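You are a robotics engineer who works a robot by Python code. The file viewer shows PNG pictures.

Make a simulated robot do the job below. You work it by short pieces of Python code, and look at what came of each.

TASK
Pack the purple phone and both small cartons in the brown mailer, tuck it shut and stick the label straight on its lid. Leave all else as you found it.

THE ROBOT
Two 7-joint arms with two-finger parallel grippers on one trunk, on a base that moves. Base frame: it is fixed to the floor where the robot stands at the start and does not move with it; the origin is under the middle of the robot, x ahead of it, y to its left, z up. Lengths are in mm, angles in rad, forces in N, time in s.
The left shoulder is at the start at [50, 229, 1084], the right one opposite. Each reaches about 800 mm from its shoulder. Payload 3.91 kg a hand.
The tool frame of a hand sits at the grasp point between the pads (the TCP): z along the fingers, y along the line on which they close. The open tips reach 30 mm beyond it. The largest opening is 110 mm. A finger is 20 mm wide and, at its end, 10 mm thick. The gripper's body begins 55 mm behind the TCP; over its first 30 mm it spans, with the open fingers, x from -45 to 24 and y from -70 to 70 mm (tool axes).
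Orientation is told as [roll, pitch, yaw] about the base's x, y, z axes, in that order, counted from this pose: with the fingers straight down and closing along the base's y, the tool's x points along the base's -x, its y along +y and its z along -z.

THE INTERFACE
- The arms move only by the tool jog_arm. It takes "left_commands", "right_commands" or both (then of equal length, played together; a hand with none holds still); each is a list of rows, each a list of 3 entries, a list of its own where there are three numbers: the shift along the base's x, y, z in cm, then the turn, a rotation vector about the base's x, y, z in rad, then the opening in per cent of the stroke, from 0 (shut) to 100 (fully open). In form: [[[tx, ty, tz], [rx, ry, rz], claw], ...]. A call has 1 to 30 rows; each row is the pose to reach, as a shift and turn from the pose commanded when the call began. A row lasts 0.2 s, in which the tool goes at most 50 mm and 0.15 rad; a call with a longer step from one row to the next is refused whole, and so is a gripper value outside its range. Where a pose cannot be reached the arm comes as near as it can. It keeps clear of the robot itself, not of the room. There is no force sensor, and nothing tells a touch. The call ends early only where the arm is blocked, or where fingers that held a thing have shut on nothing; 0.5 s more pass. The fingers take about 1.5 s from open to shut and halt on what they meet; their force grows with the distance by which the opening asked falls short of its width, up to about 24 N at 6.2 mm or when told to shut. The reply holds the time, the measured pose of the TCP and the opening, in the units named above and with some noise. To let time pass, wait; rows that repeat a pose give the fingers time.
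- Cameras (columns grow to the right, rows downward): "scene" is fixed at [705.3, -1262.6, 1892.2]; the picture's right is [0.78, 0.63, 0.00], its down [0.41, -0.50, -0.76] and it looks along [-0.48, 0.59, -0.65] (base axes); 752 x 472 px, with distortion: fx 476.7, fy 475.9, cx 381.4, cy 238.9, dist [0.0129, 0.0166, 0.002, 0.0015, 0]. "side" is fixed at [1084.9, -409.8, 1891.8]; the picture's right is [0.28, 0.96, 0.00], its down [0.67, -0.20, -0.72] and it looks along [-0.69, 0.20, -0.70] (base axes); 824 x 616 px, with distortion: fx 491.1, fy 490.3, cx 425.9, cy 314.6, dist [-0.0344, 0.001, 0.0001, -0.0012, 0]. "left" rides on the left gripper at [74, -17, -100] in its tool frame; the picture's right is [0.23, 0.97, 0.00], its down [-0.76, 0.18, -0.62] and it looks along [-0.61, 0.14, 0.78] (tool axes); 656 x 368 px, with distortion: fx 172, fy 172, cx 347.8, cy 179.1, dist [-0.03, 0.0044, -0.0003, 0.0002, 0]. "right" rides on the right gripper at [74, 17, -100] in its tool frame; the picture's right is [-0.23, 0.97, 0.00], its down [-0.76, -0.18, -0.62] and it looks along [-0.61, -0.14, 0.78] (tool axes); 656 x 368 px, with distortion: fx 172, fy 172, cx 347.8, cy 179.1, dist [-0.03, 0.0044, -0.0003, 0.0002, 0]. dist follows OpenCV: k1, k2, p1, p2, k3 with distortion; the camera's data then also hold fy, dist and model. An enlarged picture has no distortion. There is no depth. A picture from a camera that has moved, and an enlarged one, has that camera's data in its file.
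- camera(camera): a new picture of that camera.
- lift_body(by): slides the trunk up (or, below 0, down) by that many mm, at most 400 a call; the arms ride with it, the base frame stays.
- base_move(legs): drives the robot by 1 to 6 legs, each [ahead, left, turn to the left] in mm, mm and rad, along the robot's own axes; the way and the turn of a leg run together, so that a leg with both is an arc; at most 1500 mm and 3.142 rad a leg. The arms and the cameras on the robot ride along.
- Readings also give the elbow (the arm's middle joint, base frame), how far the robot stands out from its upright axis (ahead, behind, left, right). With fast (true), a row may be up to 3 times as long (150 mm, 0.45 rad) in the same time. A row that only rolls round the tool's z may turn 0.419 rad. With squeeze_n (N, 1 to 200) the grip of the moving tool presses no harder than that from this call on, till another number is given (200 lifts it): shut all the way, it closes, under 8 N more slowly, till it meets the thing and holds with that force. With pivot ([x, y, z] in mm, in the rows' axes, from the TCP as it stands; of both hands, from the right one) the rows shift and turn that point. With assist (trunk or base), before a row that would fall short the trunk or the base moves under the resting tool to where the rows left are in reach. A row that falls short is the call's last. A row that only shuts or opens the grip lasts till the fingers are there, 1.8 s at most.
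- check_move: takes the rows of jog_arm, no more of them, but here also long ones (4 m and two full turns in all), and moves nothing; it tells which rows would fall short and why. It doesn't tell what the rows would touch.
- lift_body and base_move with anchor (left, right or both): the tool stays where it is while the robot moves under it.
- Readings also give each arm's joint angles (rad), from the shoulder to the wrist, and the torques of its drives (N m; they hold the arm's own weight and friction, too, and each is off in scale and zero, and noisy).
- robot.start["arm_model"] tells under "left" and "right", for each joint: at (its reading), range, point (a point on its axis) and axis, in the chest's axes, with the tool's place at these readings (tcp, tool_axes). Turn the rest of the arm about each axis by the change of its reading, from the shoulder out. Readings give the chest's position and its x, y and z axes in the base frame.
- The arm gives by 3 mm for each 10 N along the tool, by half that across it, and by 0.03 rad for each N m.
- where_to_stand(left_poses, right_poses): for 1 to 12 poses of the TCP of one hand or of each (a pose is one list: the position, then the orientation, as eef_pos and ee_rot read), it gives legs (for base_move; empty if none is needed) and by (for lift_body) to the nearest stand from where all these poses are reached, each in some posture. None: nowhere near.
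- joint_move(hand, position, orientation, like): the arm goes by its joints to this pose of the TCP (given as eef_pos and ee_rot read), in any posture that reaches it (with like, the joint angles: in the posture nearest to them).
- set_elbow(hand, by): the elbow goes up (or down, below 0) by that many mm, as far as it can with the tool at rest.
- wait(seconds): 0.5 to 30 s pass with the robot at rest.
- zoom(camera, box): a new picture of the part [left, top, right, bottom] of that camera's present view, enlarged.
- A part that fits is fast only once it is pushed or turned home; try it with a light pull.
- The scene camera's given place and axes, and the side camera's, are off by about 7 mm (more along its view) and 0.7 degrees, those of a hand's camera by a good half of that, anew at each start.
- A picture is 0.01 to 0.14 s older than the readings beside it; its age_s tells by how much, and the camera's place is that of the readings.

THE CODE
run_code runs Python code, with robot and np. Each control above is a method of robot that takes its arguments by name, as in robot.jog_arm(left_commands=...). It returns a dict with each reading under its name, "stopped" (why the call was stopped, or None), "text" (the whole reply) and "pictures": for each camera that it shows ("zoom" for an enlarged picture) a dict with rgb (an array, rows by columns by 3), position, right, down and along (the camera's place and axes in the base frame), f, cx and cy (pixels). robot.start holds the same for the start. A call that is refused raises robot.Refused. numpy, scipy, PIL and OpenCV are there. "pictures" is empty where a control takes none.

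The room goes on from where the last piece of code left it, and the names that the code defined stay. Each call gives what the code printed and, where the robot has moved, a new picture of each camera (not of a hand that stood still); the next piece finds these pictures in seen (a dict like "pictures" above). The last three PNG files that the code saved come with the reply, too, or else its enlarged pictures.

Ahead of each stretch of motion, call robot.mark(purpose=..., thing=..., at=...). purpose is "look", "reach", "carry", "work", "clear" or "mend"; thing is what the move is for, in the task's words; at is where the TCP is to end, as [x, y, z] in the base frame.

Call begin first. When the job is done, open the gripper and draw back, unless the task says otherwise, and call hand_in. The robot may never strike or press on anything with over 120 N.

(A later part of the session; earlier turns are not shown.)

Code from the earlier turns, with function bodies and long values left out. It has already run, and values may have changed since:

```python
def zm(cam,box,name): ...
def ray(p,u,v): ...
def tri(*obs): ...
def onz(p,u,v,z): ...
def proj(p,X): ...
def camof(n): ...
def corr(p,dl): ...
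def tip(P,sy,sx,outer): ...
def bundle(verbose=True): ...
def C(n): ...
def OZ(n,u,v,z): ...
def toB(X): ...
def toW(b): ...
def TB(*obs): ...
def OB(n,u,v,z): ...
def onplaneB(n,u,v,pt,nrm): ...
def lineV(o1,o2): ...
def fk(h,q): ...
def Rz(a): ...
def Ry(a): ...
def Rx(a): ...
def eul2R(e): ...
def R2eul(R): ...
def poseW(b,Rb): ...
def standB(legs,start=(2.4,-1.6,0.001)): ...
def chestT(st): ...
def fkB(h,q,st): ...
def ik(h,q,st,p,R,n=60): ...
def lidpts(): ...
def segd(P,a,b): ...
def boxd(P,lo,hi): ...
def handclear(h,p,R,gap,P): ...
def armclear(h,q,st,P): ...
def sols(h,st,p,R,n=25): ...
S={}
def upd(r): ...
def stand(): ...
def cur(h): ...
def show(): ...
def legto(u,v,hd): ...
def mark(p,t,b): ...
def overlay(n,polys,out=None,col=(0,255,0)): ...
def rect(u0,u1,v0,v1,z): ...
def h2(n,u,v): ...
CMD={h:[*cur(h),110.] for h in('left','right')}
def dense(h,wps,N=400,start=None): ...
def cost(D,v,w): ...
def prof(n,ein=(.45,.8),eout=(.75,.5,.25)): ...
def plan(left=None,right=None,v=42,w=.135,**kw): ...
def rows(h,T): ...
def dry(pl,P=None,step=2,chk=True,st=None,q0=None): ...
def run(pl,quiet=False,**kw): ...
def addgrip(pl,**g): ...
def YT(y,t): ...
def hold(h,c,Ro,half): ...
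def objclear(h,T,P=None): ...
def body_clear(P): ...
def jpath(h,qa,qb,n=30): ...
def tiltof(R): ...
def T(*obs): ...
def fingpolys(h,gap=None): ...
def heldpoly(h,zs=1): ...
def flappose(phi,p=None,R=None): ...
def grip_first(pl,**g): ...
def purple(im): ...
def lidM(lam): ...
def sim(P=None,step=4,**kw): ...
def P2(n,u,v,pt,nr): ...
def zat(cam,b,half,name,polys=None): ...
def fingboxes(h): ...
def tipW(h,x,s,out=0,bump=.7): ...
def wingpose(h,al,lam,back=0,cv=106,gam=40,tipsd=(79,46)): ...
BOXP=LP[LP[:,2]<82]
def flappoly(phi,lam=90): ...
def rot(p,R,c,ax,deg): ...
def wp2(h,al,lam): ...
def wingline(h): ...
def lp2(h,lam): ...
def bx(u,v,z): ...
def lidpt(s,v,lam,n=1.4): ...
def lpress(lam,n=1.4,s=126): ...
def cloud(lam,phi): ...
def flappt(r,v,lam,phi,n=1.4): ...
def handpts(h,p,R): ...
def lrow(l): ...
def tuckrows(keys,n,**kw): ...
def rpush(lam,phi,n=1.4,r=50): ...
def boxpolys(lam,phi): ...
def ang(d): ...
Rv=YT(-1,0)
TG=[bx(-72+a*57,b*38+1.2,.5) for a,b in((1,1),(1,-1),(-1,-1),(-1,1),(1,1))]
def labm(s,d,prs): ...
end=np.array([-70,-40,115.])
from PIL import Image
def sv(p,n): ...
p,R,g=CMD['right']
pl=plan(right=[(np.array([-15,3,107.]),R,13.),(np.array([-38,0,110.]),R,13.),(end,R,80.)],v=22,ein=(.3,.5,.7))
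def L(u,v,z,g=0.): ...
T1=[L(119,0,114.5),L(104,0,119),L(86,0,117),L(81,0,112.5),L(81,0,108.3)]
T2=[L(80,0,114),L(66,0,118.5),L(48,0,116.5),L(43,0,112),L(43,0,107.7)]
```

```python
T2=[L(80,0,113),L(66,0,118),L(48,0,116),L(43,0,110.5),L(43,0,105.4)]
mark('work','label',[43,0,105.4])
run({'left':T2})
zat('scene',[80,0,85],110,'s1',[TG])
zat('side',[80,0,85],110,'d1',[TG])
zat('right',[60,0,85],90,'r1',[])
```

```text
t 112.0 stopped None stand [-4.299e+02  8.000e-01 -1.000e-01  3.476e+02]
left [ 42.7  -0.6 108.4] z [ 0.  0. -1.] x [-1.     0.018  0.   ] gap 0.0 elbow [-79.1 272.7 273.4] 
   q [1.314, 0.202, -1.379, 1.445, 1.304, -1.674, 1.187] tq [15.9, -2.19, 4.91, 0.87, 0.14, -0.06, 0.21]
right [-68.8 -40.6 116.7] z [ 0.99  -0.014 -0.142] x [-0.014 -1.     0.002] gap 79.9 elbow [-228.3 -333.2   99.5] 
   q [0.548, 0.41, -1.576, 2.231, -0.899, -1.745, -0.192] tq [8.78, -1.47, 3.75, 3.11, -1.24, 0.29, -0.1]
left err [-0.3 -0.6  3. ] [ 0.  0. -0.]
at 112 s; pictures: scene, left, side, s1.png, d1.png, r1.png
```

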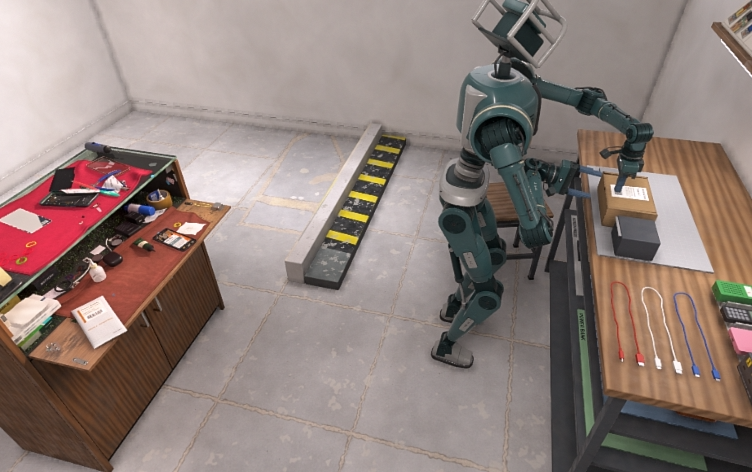

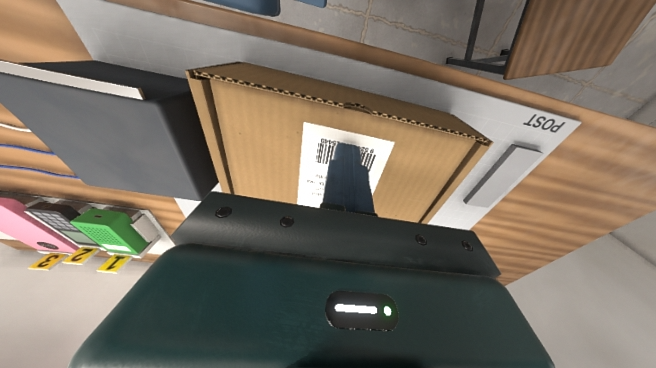

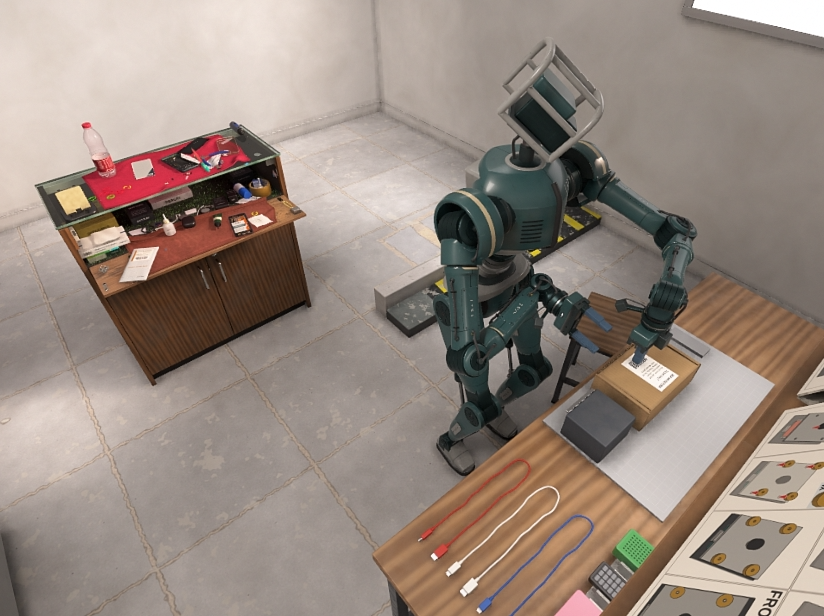

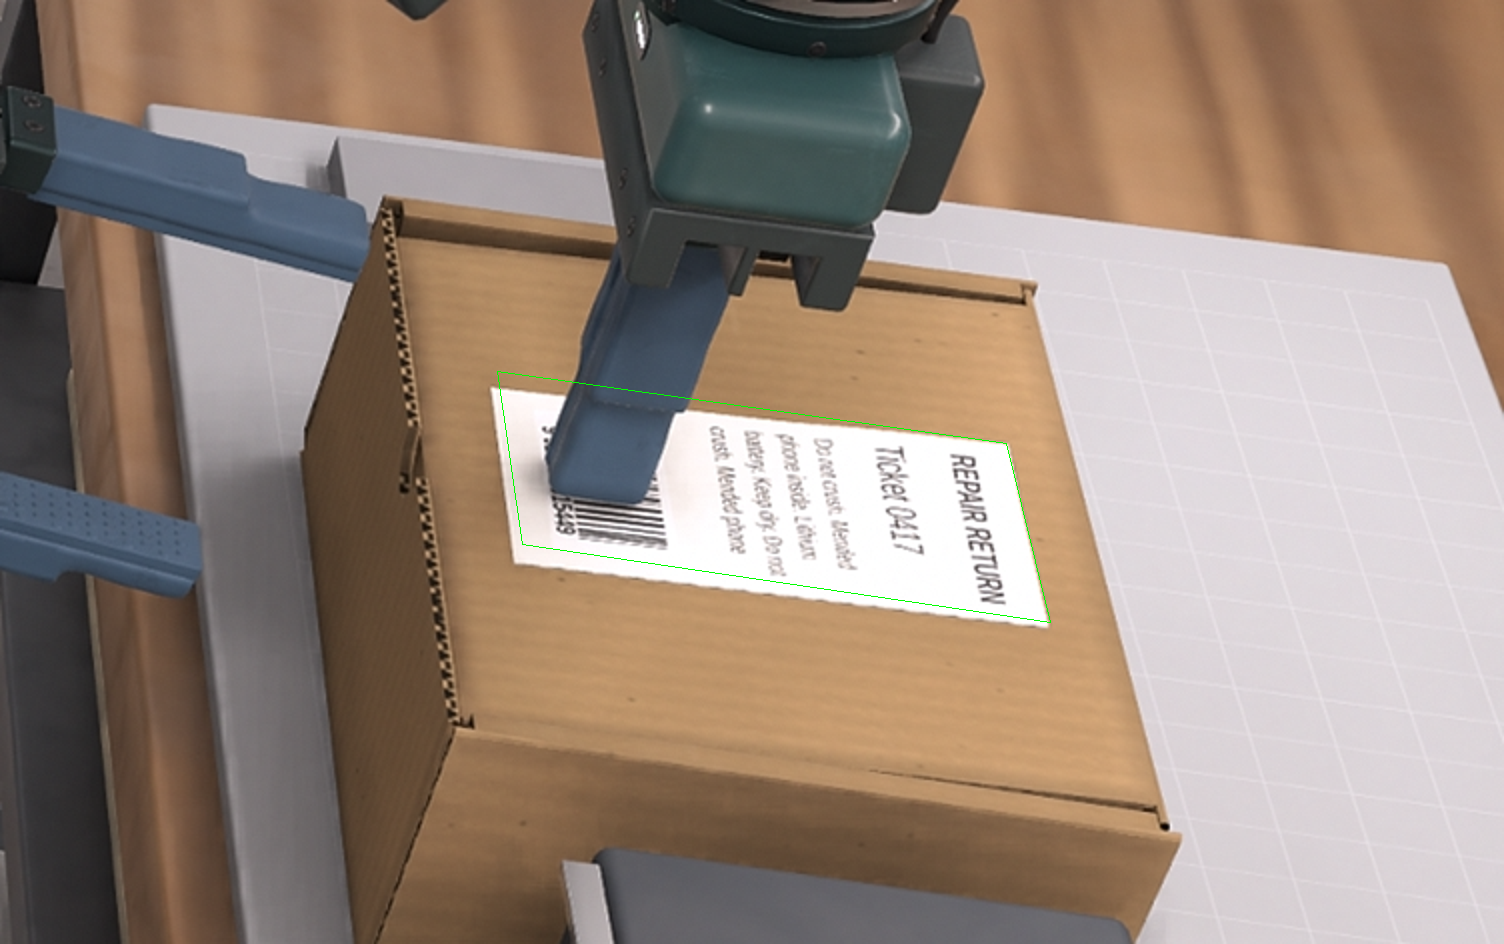

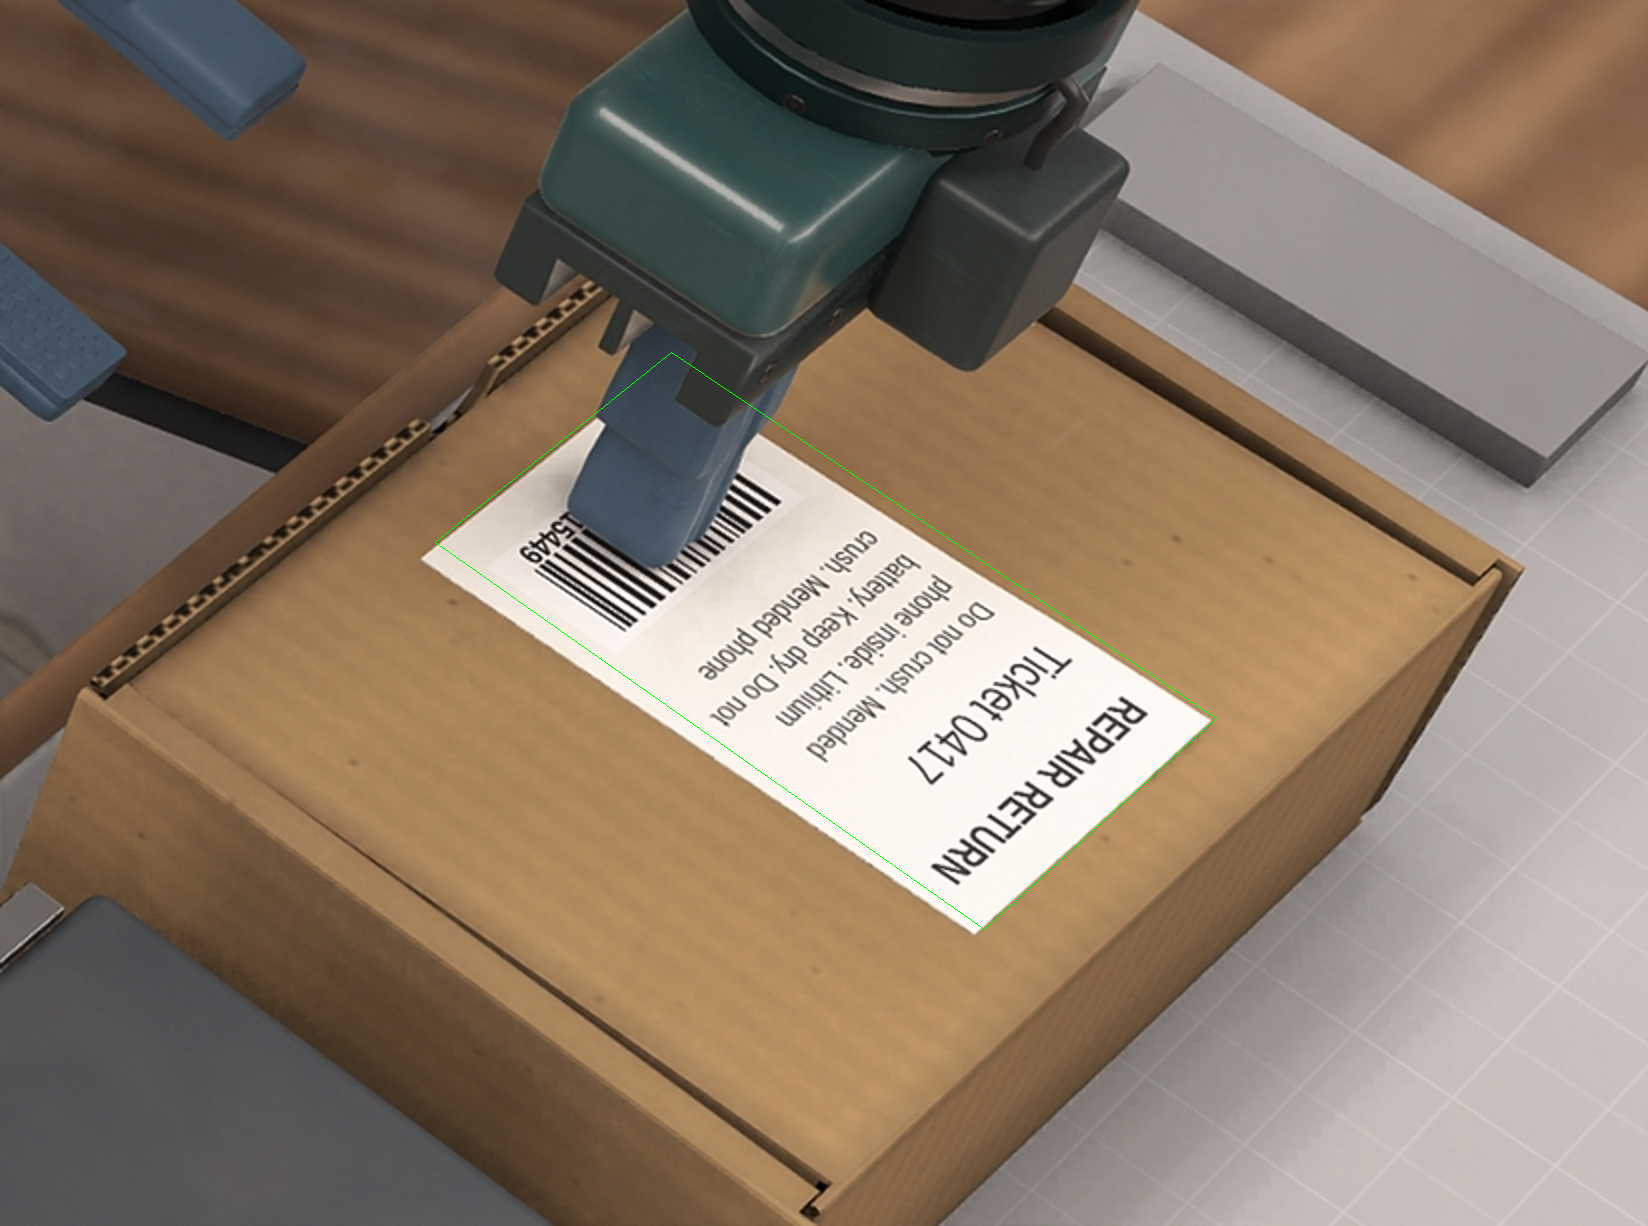

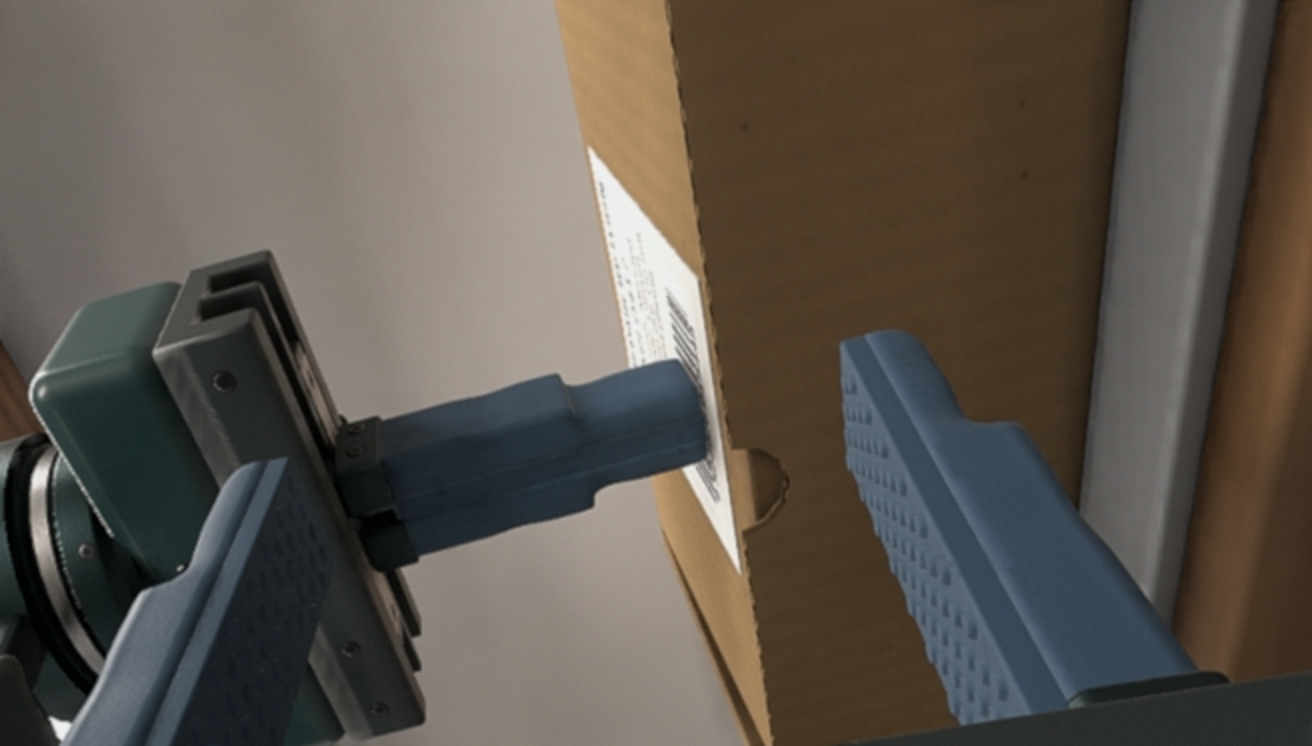

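```python
for e,Re in (([-20,150,185],Rv),([-30,170,180],Rv),([-20,150,195],YT(-1,15))):
    pl=plan(left=[(np.array([42,1,130.]),Rv,0.),(np.array([28,35,165.]),Rv,40.),(np.array(e,float),Re,90.)],v=40,ein=(.3,.6,.85))
    print(e,np.round(Re[:,2],2),len(pl['left']),robot.check_move(left_commands=rows('left',pl['left']))['text'][:400])
    dry(pl,P=BOXP+[4,0,0],chk=False)
```

```text
[-20, 150, 185] [ 0.  0. -1.] 8 every row is in reach
left 8 rows
  1 [ 40   4 140] q [ 1.36  0.22 -1.34  1.48  1.35 -1.73  1.21] e0 el [-79 277 287] arm 192 {'body': 110, 'wrist': 135, 'cam': 152, 'fing': 38}
  3 [ 17  61 173] q [ 1.38  0.4  -1.28  1.71  1.42 -1.8   1.24] e0 el [-91 334 298] arm 226 {'body': 143, 'wrist': 166, 'cam': 189, 'fing': 63}
  5 [ -9 123 184] q [ 1.36  0.61 -1.23  1.9   1.48 -1.83  1.23] e0 el [-119  393  300] arm 249 {'body': 154, 'wrist': 176, 'cam': 203, 'fing': 74}
  7 [-20 150 185] q [ 1.35  0.71 -1.22  1.98  1.5  -1.83  1.21] e0 el [-136  417  300] arm 257 {'body': 155, 'wrist': 180, 'cam': 209, 'fing': 76}
[-30, 170, 180] [ 0.  0. -1.] 9 every row is in reach
left 9 rows
  1 [ 41   3 137] q [ 1.36  0.21 -1.35  1.48  1.34 -1.72  1.21] e0 el [-79 276 286] arm 191 {'body': 108, 'wrist': 133, 'cam': 150, 'fing': 37}
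  3 [ 20  55 170] q [ 1.38  0.38 -1.29  1.68  1.41 -1.79  1.24] e0 el [-89 328 296] arm 222 {'body': 139, 'wrist': 162, 'cam': 185, 'fing': 59}
  5 [ -8 120 178] q [ 1.35  0.61 -1.24  1.9   1.47 -1.82  1.23] e0 el [-119  391  297] arm 244 {'body': 148, 'wrist': 170, 'cam': 197, 'fing': 68}
  7 [-26 162 180] q [ 1.33  0.76 -1.21  2.01  1.49 -1.82  1.2 ] e0 el [-146  428  298] arm 256 {'body': 150, 'wrist': 178, 'cam': 208, 'fing': 73}
  8 [-30 170 180] q [ 1.33  0.79 -1.21  2.03  1.5  -1.82  1.19] e0 el [-152  435  299] arm 258 {'body': 150, 'wrist': 181, 'cam': 210, 'fing': 74}
[-20, 150, 195] [ 0.26 -0.   -0.97] 8 every row is in reach
left 8 rows
  1 [ 40   5 140] q [ 1.36  0.22 -1.34  1.48  1.35 -1.73  1.21] e0 el [-79 277 287] arm 193 {'body': 110, 'wrist': 135, 'cam': 152, 'fing': 39}
  3 [ 17  61 177] q [ 1.39  0.41 -1.28  1.72  1.41 -1.8   1.25] e0 el [-91 335 300] arm 229 {'body': 146, 'wrist': 169, 'cam': 192, 'fing': 66}
  5 [ -9 123 193] q [ 1.38  0.65 -1.24  2.03  1.36 -1.78  1.29] e0 el [-125  403  306] arm 260 {'body': 164, 'wrist': 186, 'cam': 209, 'fing': 84}
  7 [-20 150 195] q [ 1.37  0.77 -1.23  2.16  1.3  -1.75  1.3 ] e0 el [-148  432  307] arm 270 {'body': 167, 'wrist': 191, 'cam': 215, 'fing': 87}
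at 112 s; pictures: scene, side
```

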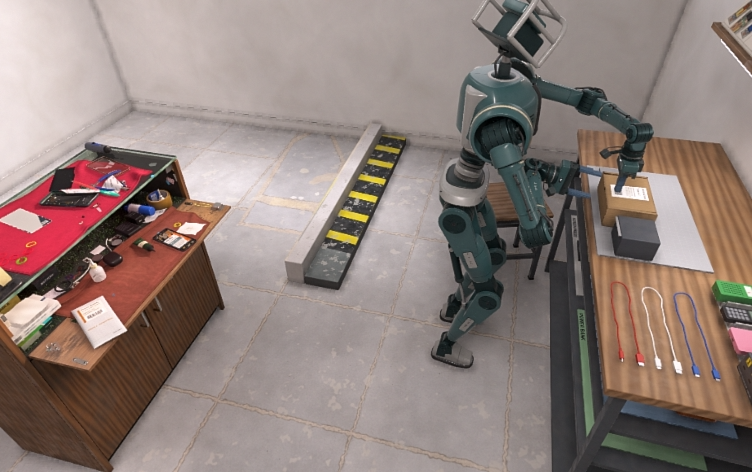

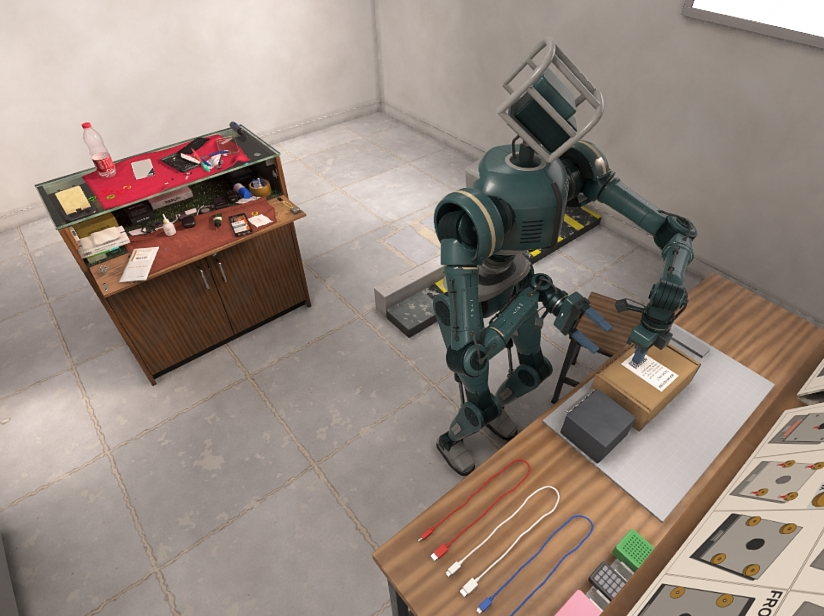

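```python
e=np.array([-20,150,205.]);Re=YT(-1,15)
LW=[(np.array([42,1,130.]),Rv,0.),(np.array([28,35,168.]),Rv,40.),(e,Re,95.)]
pl=plan(left=LW,right=[(np.array([-105,-50,125.]),CMD['right'][1],95.)],v=40,ein=(.3,.6,.85))
t=robot.check_move(left_commands=rows('left',pl['left']),right_commands=rows('right',pl['right']))['text'];print(t)
if 'every row is in reach' not in t:
    pl=plan(left=LW,v=40,ein=(.3,.6,.85)); t=robot.check_move(left_commands=rows('left',pl['left']))['text'];print(t)
assert 'every row is in reach' in t
mark('clear','label',e)
run(pl)
zat('scene',[80,0,70],120,'s1',[])
zat('side',[80,0,70],130,'d1',[])
zat('right',[60,0,70],110,'r1',[])
```

```text
right hand would fall short: row 8, 9 (row 8: the arm would meet the robot's body; short by 6.0 mm and 0.0 rad; no clear posture reaches the last pose from here; it does with the base -71.0 mm ahead and 71.0 to the left; it does with the tool turned by [0.209, -0.489, 0.0] rad about the base axes; with assist the robot looks for a place from which the rows are in reach)
every row is in reach
t 114.2 stopped None stand [-4.296e+02  6.000e-01 -1.000e-01  3.433e+02]
left [-19.8 153.1 204.9] z [ 0.251 -0.01  -0.968] x [-0.968  0.016 -0.251] gap 95.0 elbow [-149.2  434.2  318.9] 
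   q [1.452, 0.791, -1.278, 2.154, 1.367, -1.719, 1.292] tq [14.8, -0.55, 6.74, 0.01, -0.07, -0.13, 0.11]
right [-68.4 -40.7 116.3] z [ 0.989 -0.014 -0.144] x [-0.014 -1.     0.003] gap 79.9 elbow [-226.1 -334.1   92.9] 
   q [0.552, 0.408, -1.573, 2.238, -0.895, -1.751, -0.201] tq [9.25, -1.99, 4.1, 3.16, -1.15, 0.22, -0.16]
left err [ 0.2  3.1 -0.1] [-0.3  0.5 -0. ]
at 114 s; pictures: scene, left, side, s1.png, d1.png, r1.png
```

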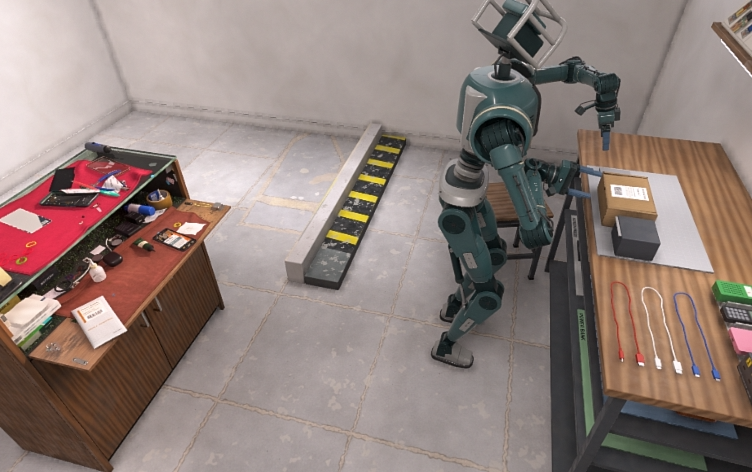

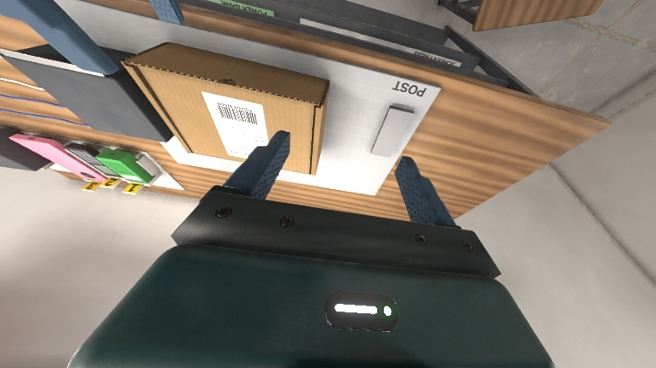

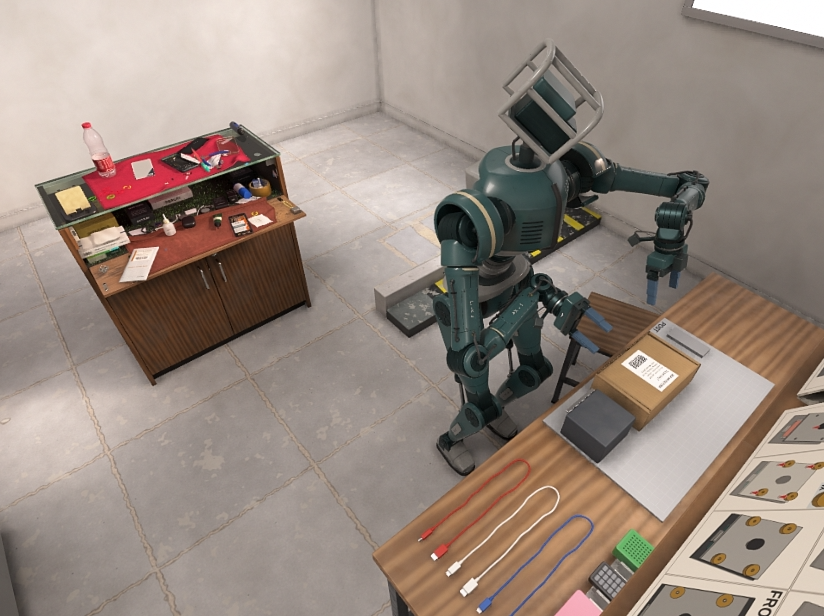

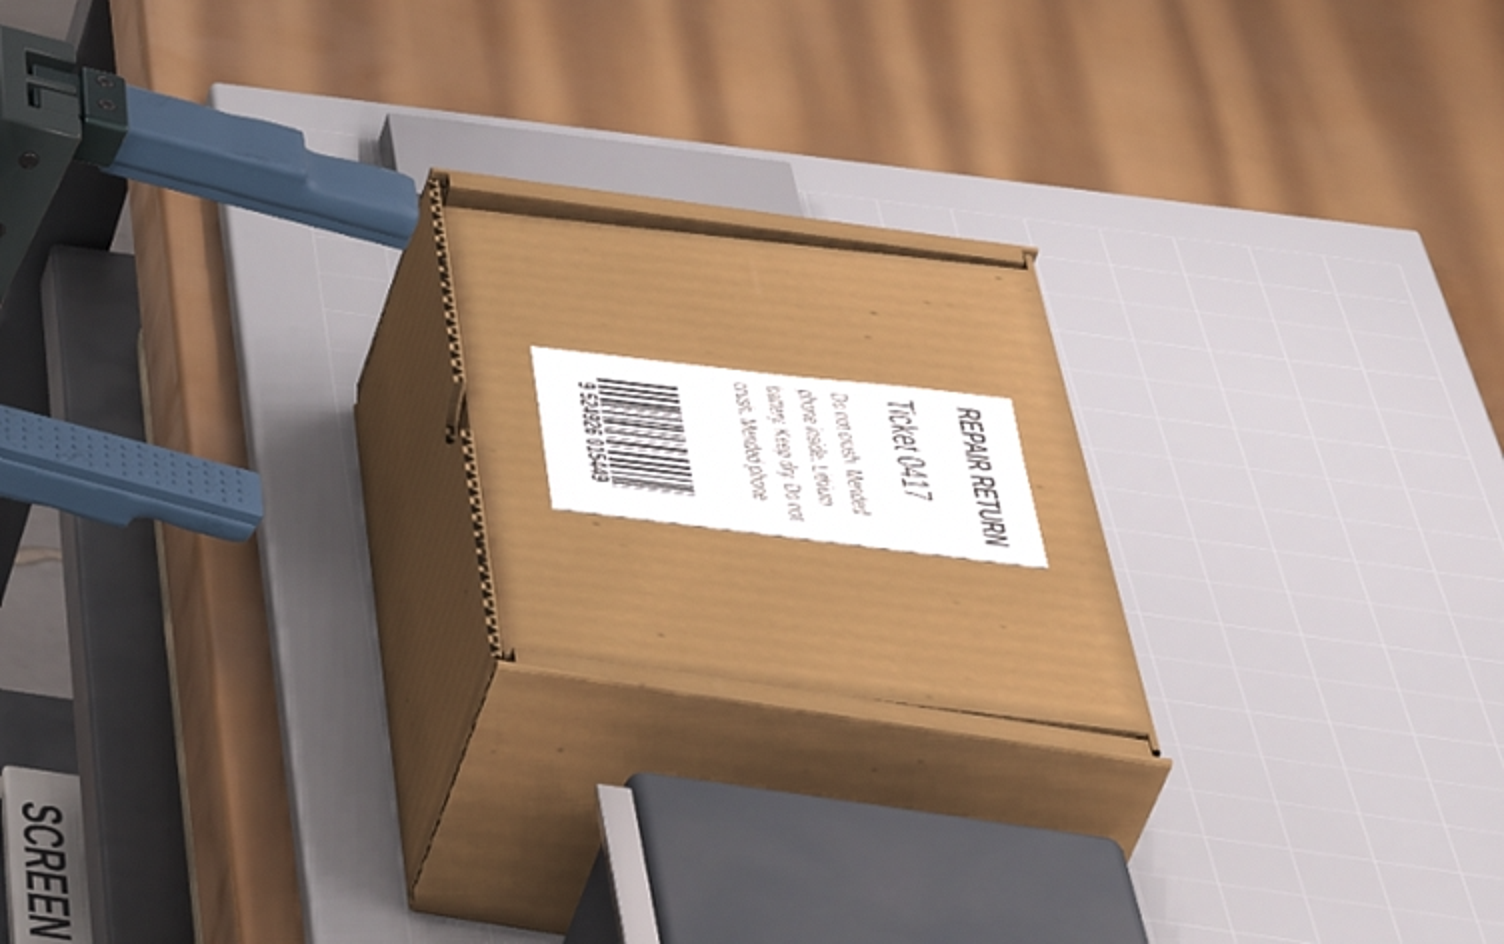

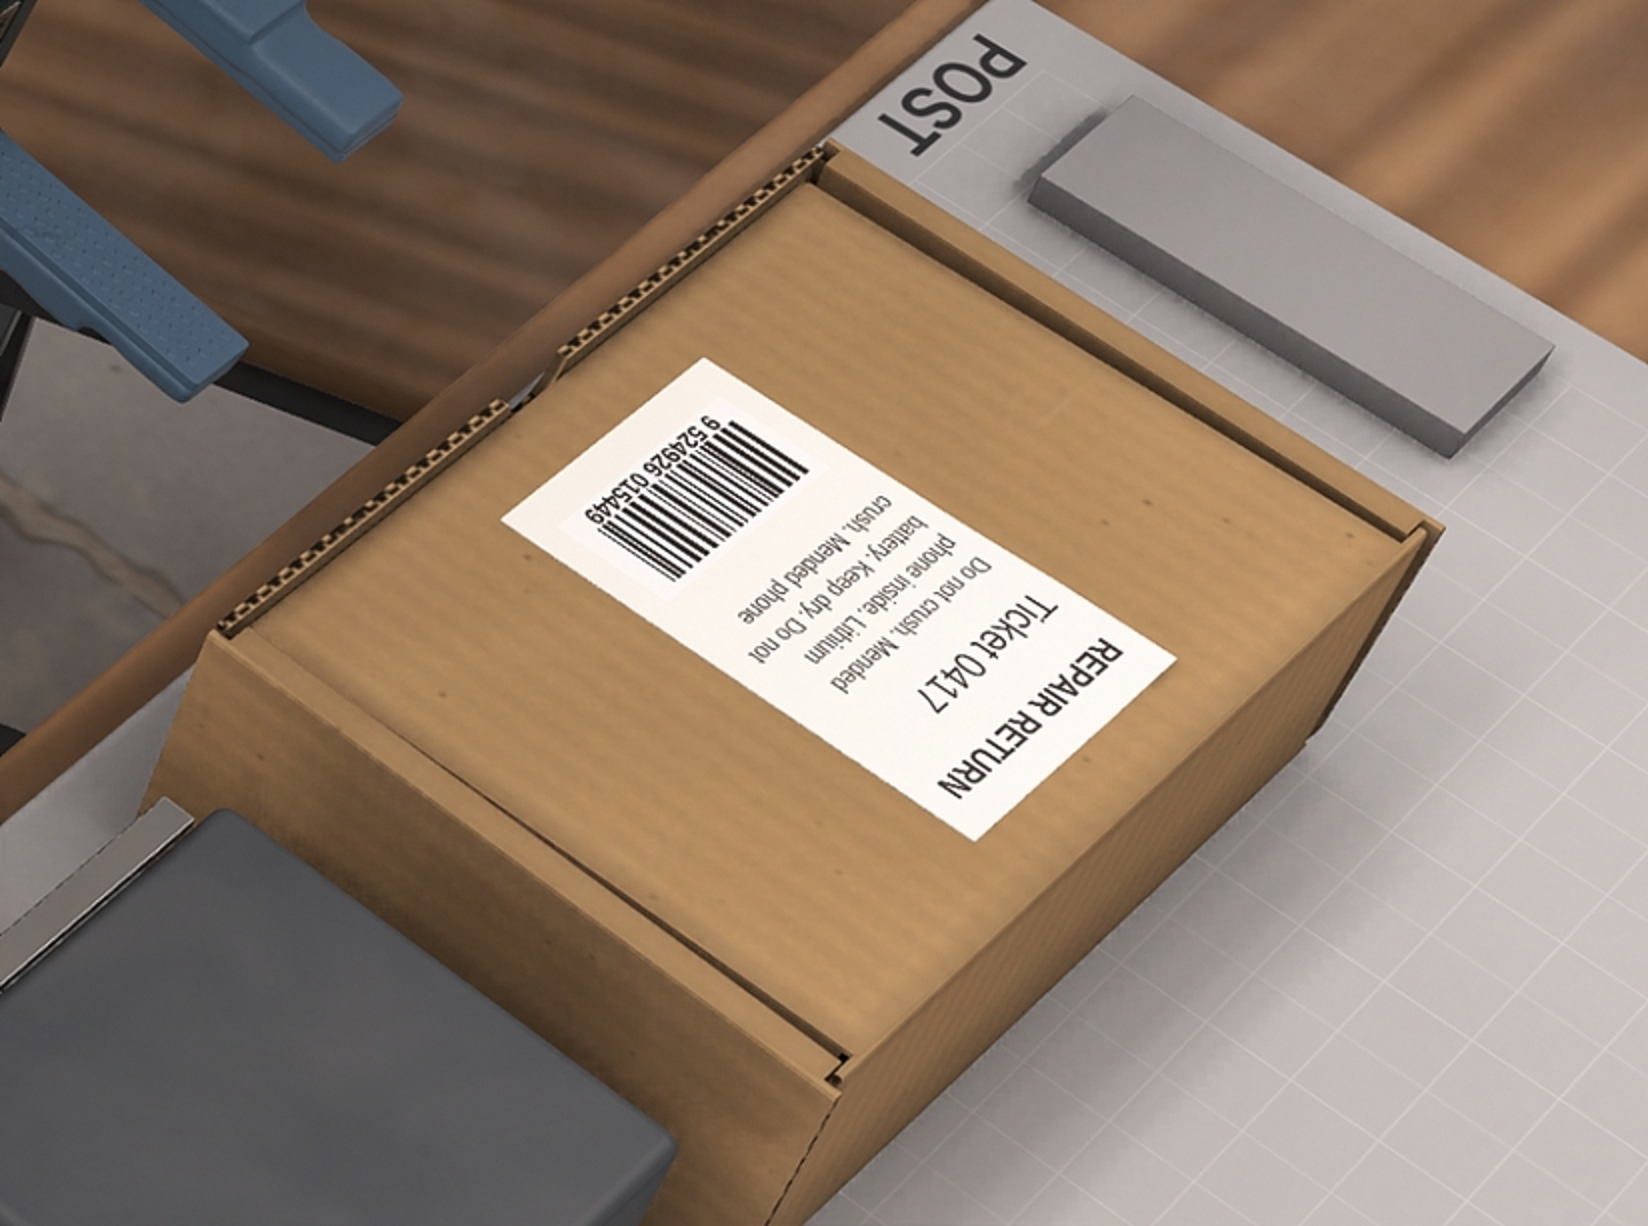

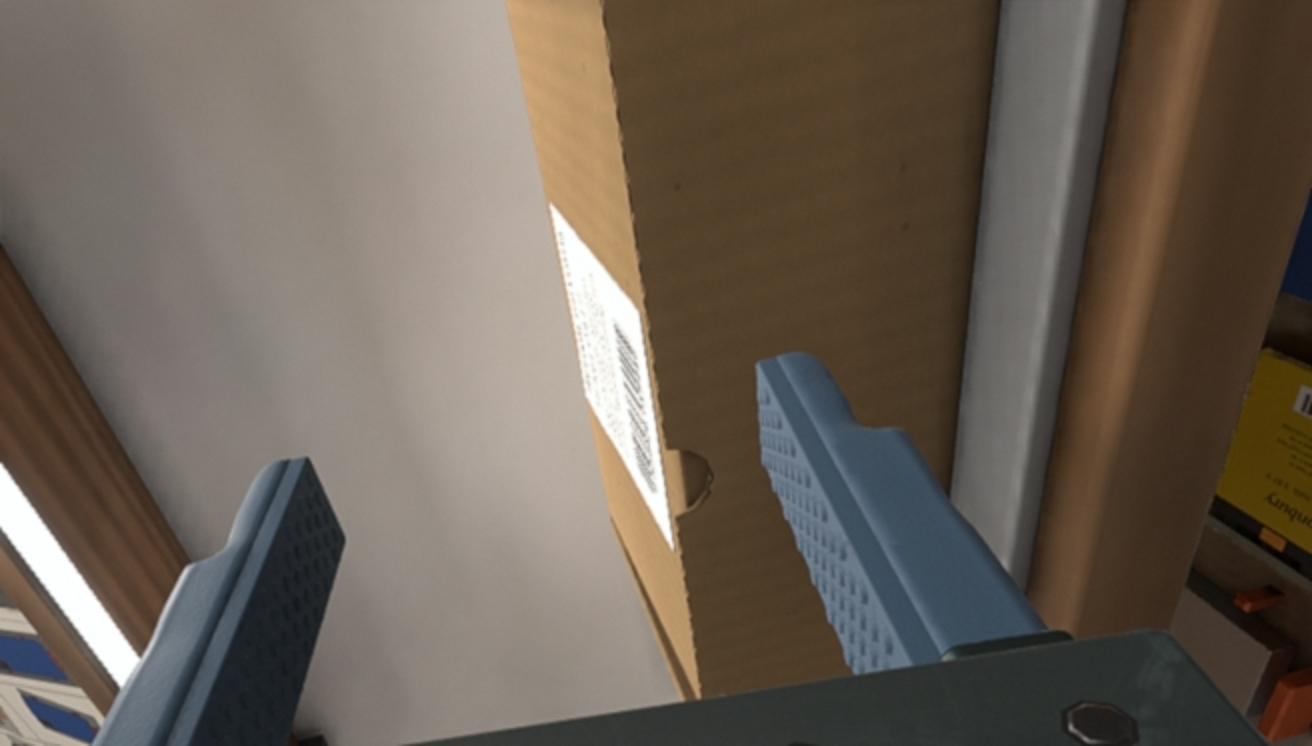

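```python
Lc,y=labm('s1','d1',[((531,346),(704,357)),((553,509),(500,519)),((1048,568),(975,841)),((1011,398),(1177,658))])
print('label yaw',y,'centre',Lc.mean(0))
Bc,yb=labm('s1','d1',[((431,169),(832,139)),((497,660),(210,632)),((1171,761),(840,1092)),((1038,249),(1445,528))])
print('box yaw',yb,'centre',Bc.mean(0))
print(S['trunk travel left (down, up)'],S['robot x, y, heading'],S['stands out'])
ims=[]
for c in('scene','side'):
    a=robot.start['pictures'][c]['rgb'];b=robot.camera(camera=c)['pictures'][c]['rgb']
    Image.fromarray(np.hstack([a,b]).astype(np.uint8)).save('cmp_'+c+'.png')
```

```text
[[ 24.4  38.4  77.4]
 [ 22.7 -38.   77.4]
 [136.7 -40.   81.3]
 [138.4  35.7  82.6]] yaw [-1.36 -1.01 -1.27 -1.29]
label yaw -1.2141416677925576 centre [80.55  -0.975 79.675]
[[   5.7  119.4   79.3]
 [   2.  -115.4   80.7]
 [ 153.  -116.6   81. ]
 [ 156.6  115.7   81.1]] yaw [-1.4  -0.46 -0.9  -0.89]
box yaw -0.9184105621602484 centre [79.325  0.775 80.525]
[-442.0, 61.0] [23.5, 131.7, 0.418] [439.0, 295.0, 502.0, 388.0]
at 114 s; pictures: cmp_scene.png, cmp_side.png
```

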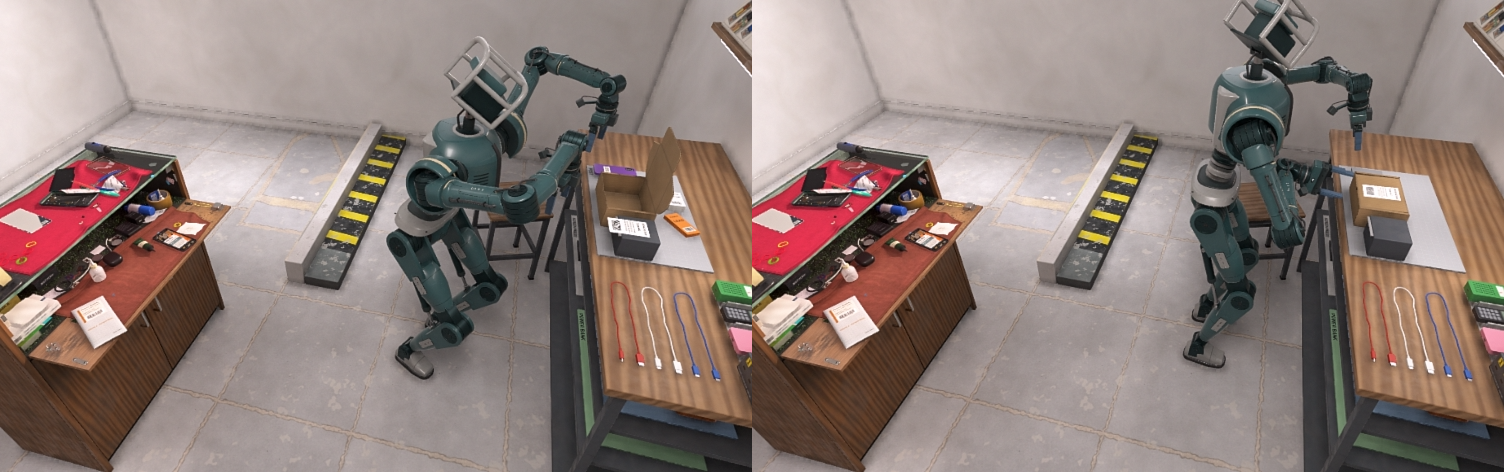

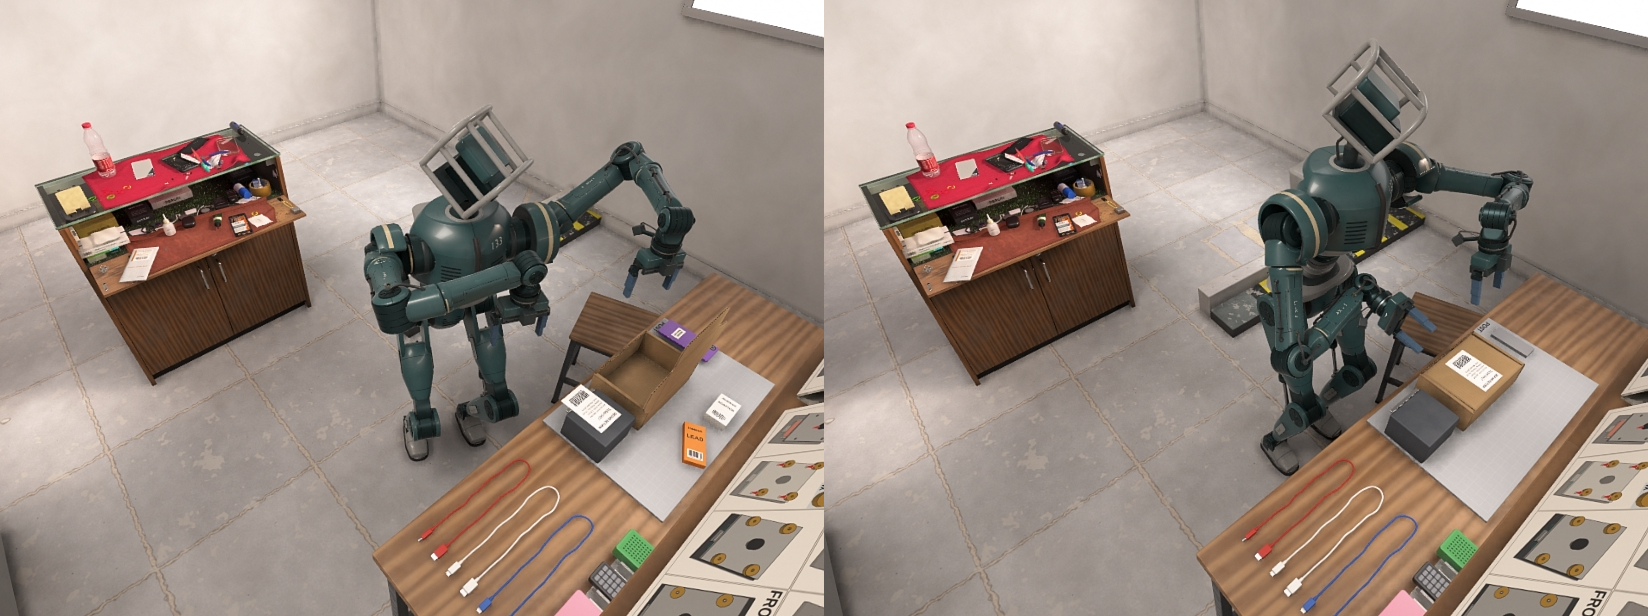

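```python
p=seen['scene']
def floor(u,v):
    d=np.array(p['along'])+np.array(p['right'])*(u-p['cx'])/p['f']+np.array(p['down'])*(v-p['cy'])/p['f'];o=np.array(p['position']);return (o-d*o[2]/d[2])[:2]
x,y,h=S['robot x, y, heading'];Rr=np.array([[np.cos(h),np.sin(h)],[-np.sin(h),np.cos(h)]])
pts=[Rr@(floor(*q)-[x,y]) for q in((339,290),(375,215),(407,145))];print(np.round(pts))
if max(q[0] for q in pts)<-520:
    mark('clear','brown mailer',cur('right')[0]+[-100,0,0])
    r=upd(robot.base_move(legs=[[-100,0,0]]));show()
zat('side',[80,0,70],130,'d1',[])
```

```text
[[-629.  126.]
 [-619.  822.]
 [-618. 1771.]]
t 115.7 stopped None stand [-5.283e+02  1.100e+00 -1.000e-01  3.442e+02]
left [-118.5  152.2  205.8] z [ 0.256 -0.009 -0.967] x [-0.966  0.018 -0.256] gap 95.0 elbow [-245.2  437.3  323.1] 
   q [1.454, 0.789, -1.279, 2.157, 1.361, -1.723, 1.295] tq [15.08, -0.24, 6.69, 0.33, -0.15, -0.11, 0.18]
right [-168.   -40.1  118.3] z [ 0.99  -0.015 -0.141] x [-0.015 -1.     0.001] gap 79.9 elbow [-325.5 -333.5   96.1] 
   q [0.552, 0.405, -1.574, 2.236, -0.899, -1.751, -0.201] tq [9.59, -1.5, 3.84, 3.29, -1.14, 0.23, -0.13]
at 116 s; pictures: scene, right, left, side, d1.png
```

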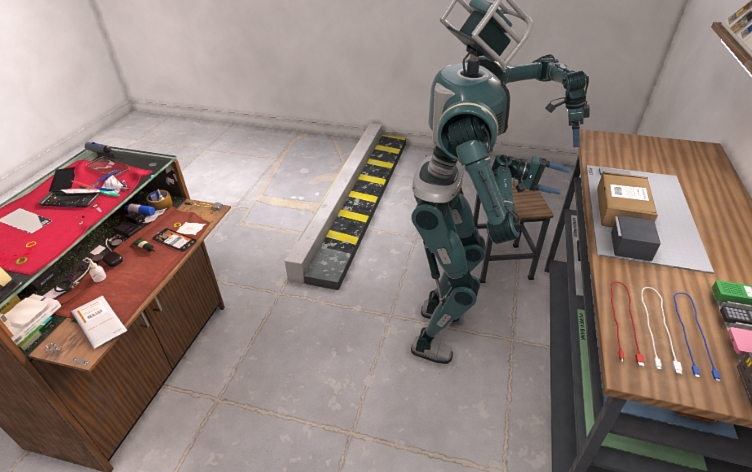

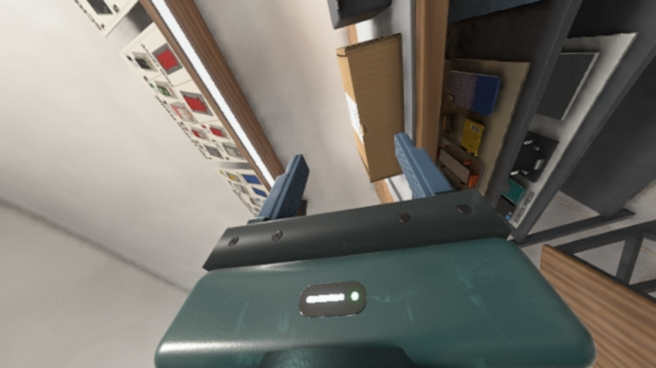

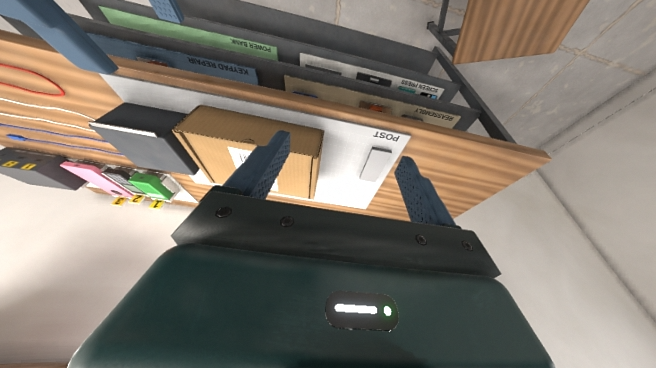

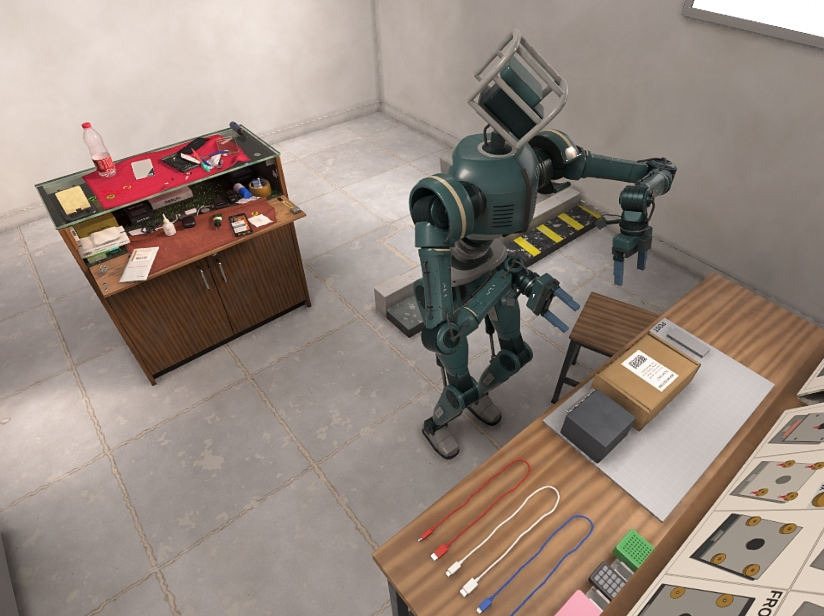

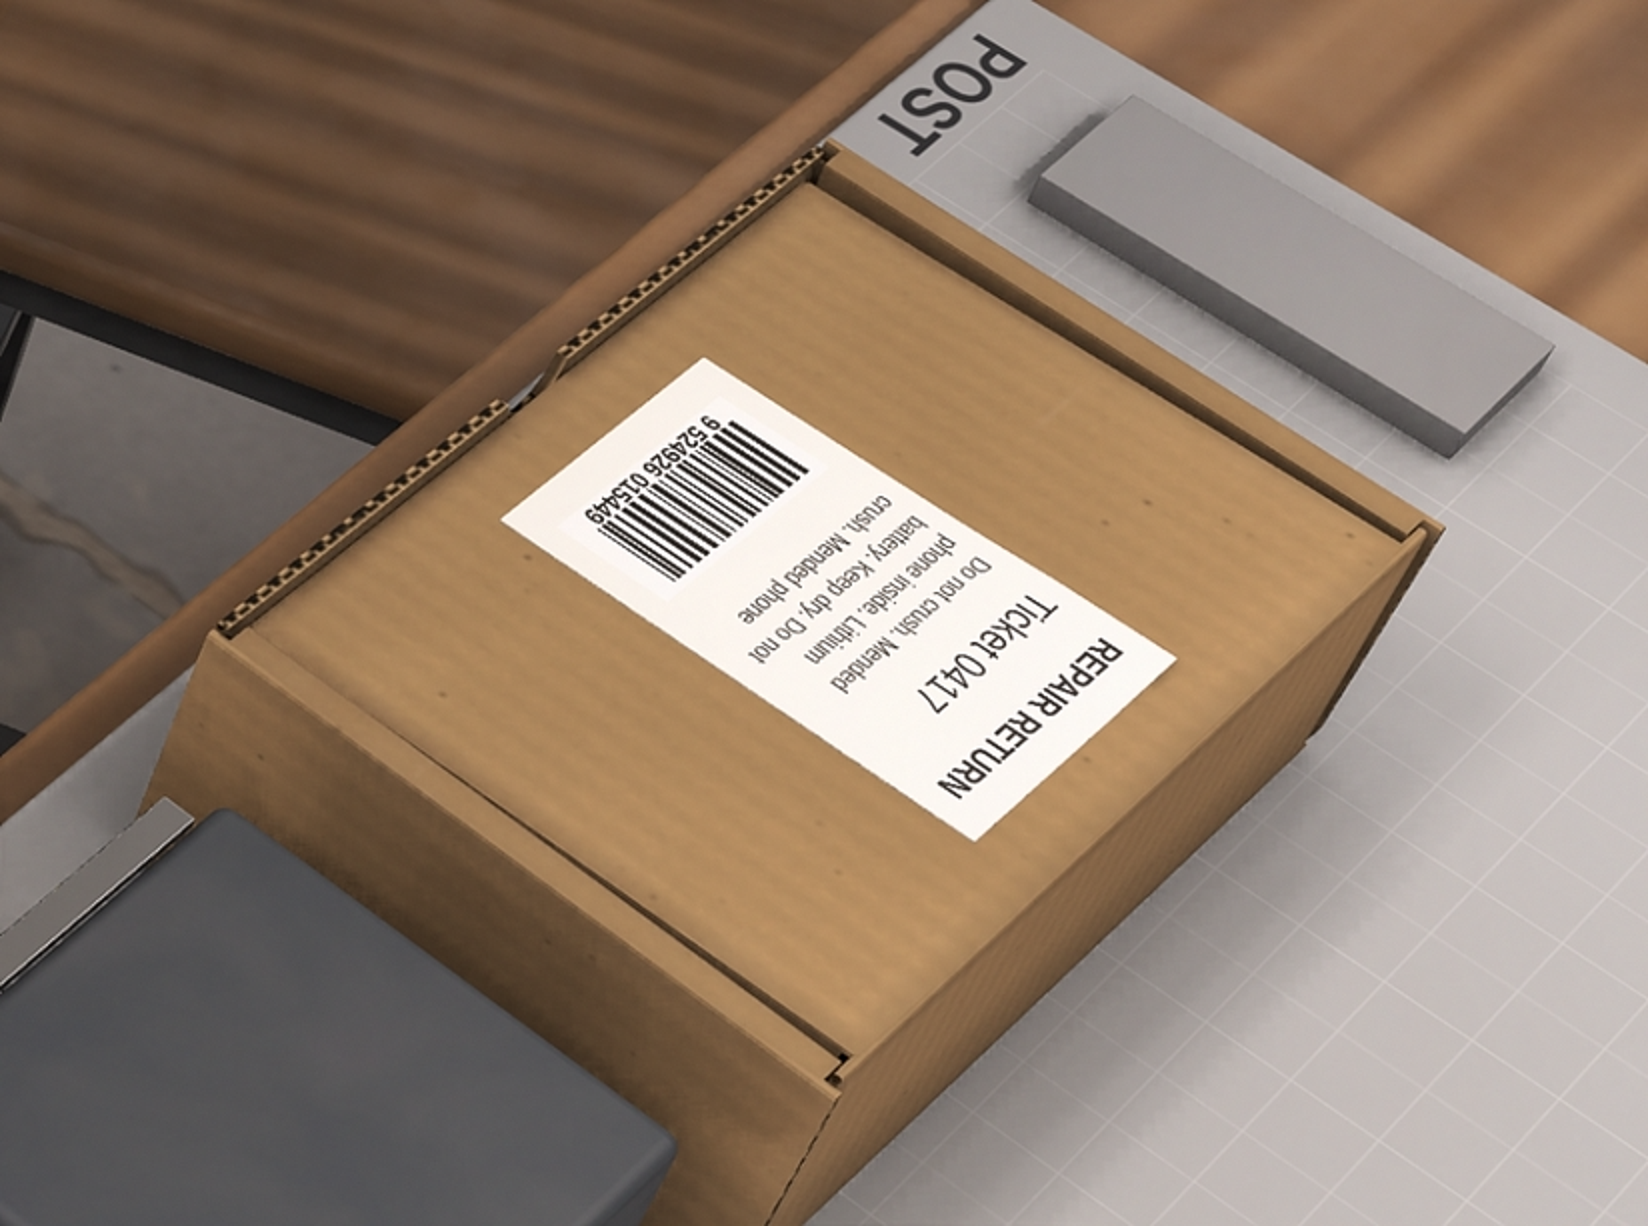

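Request:
hand_in()

```text
Handed in.
```

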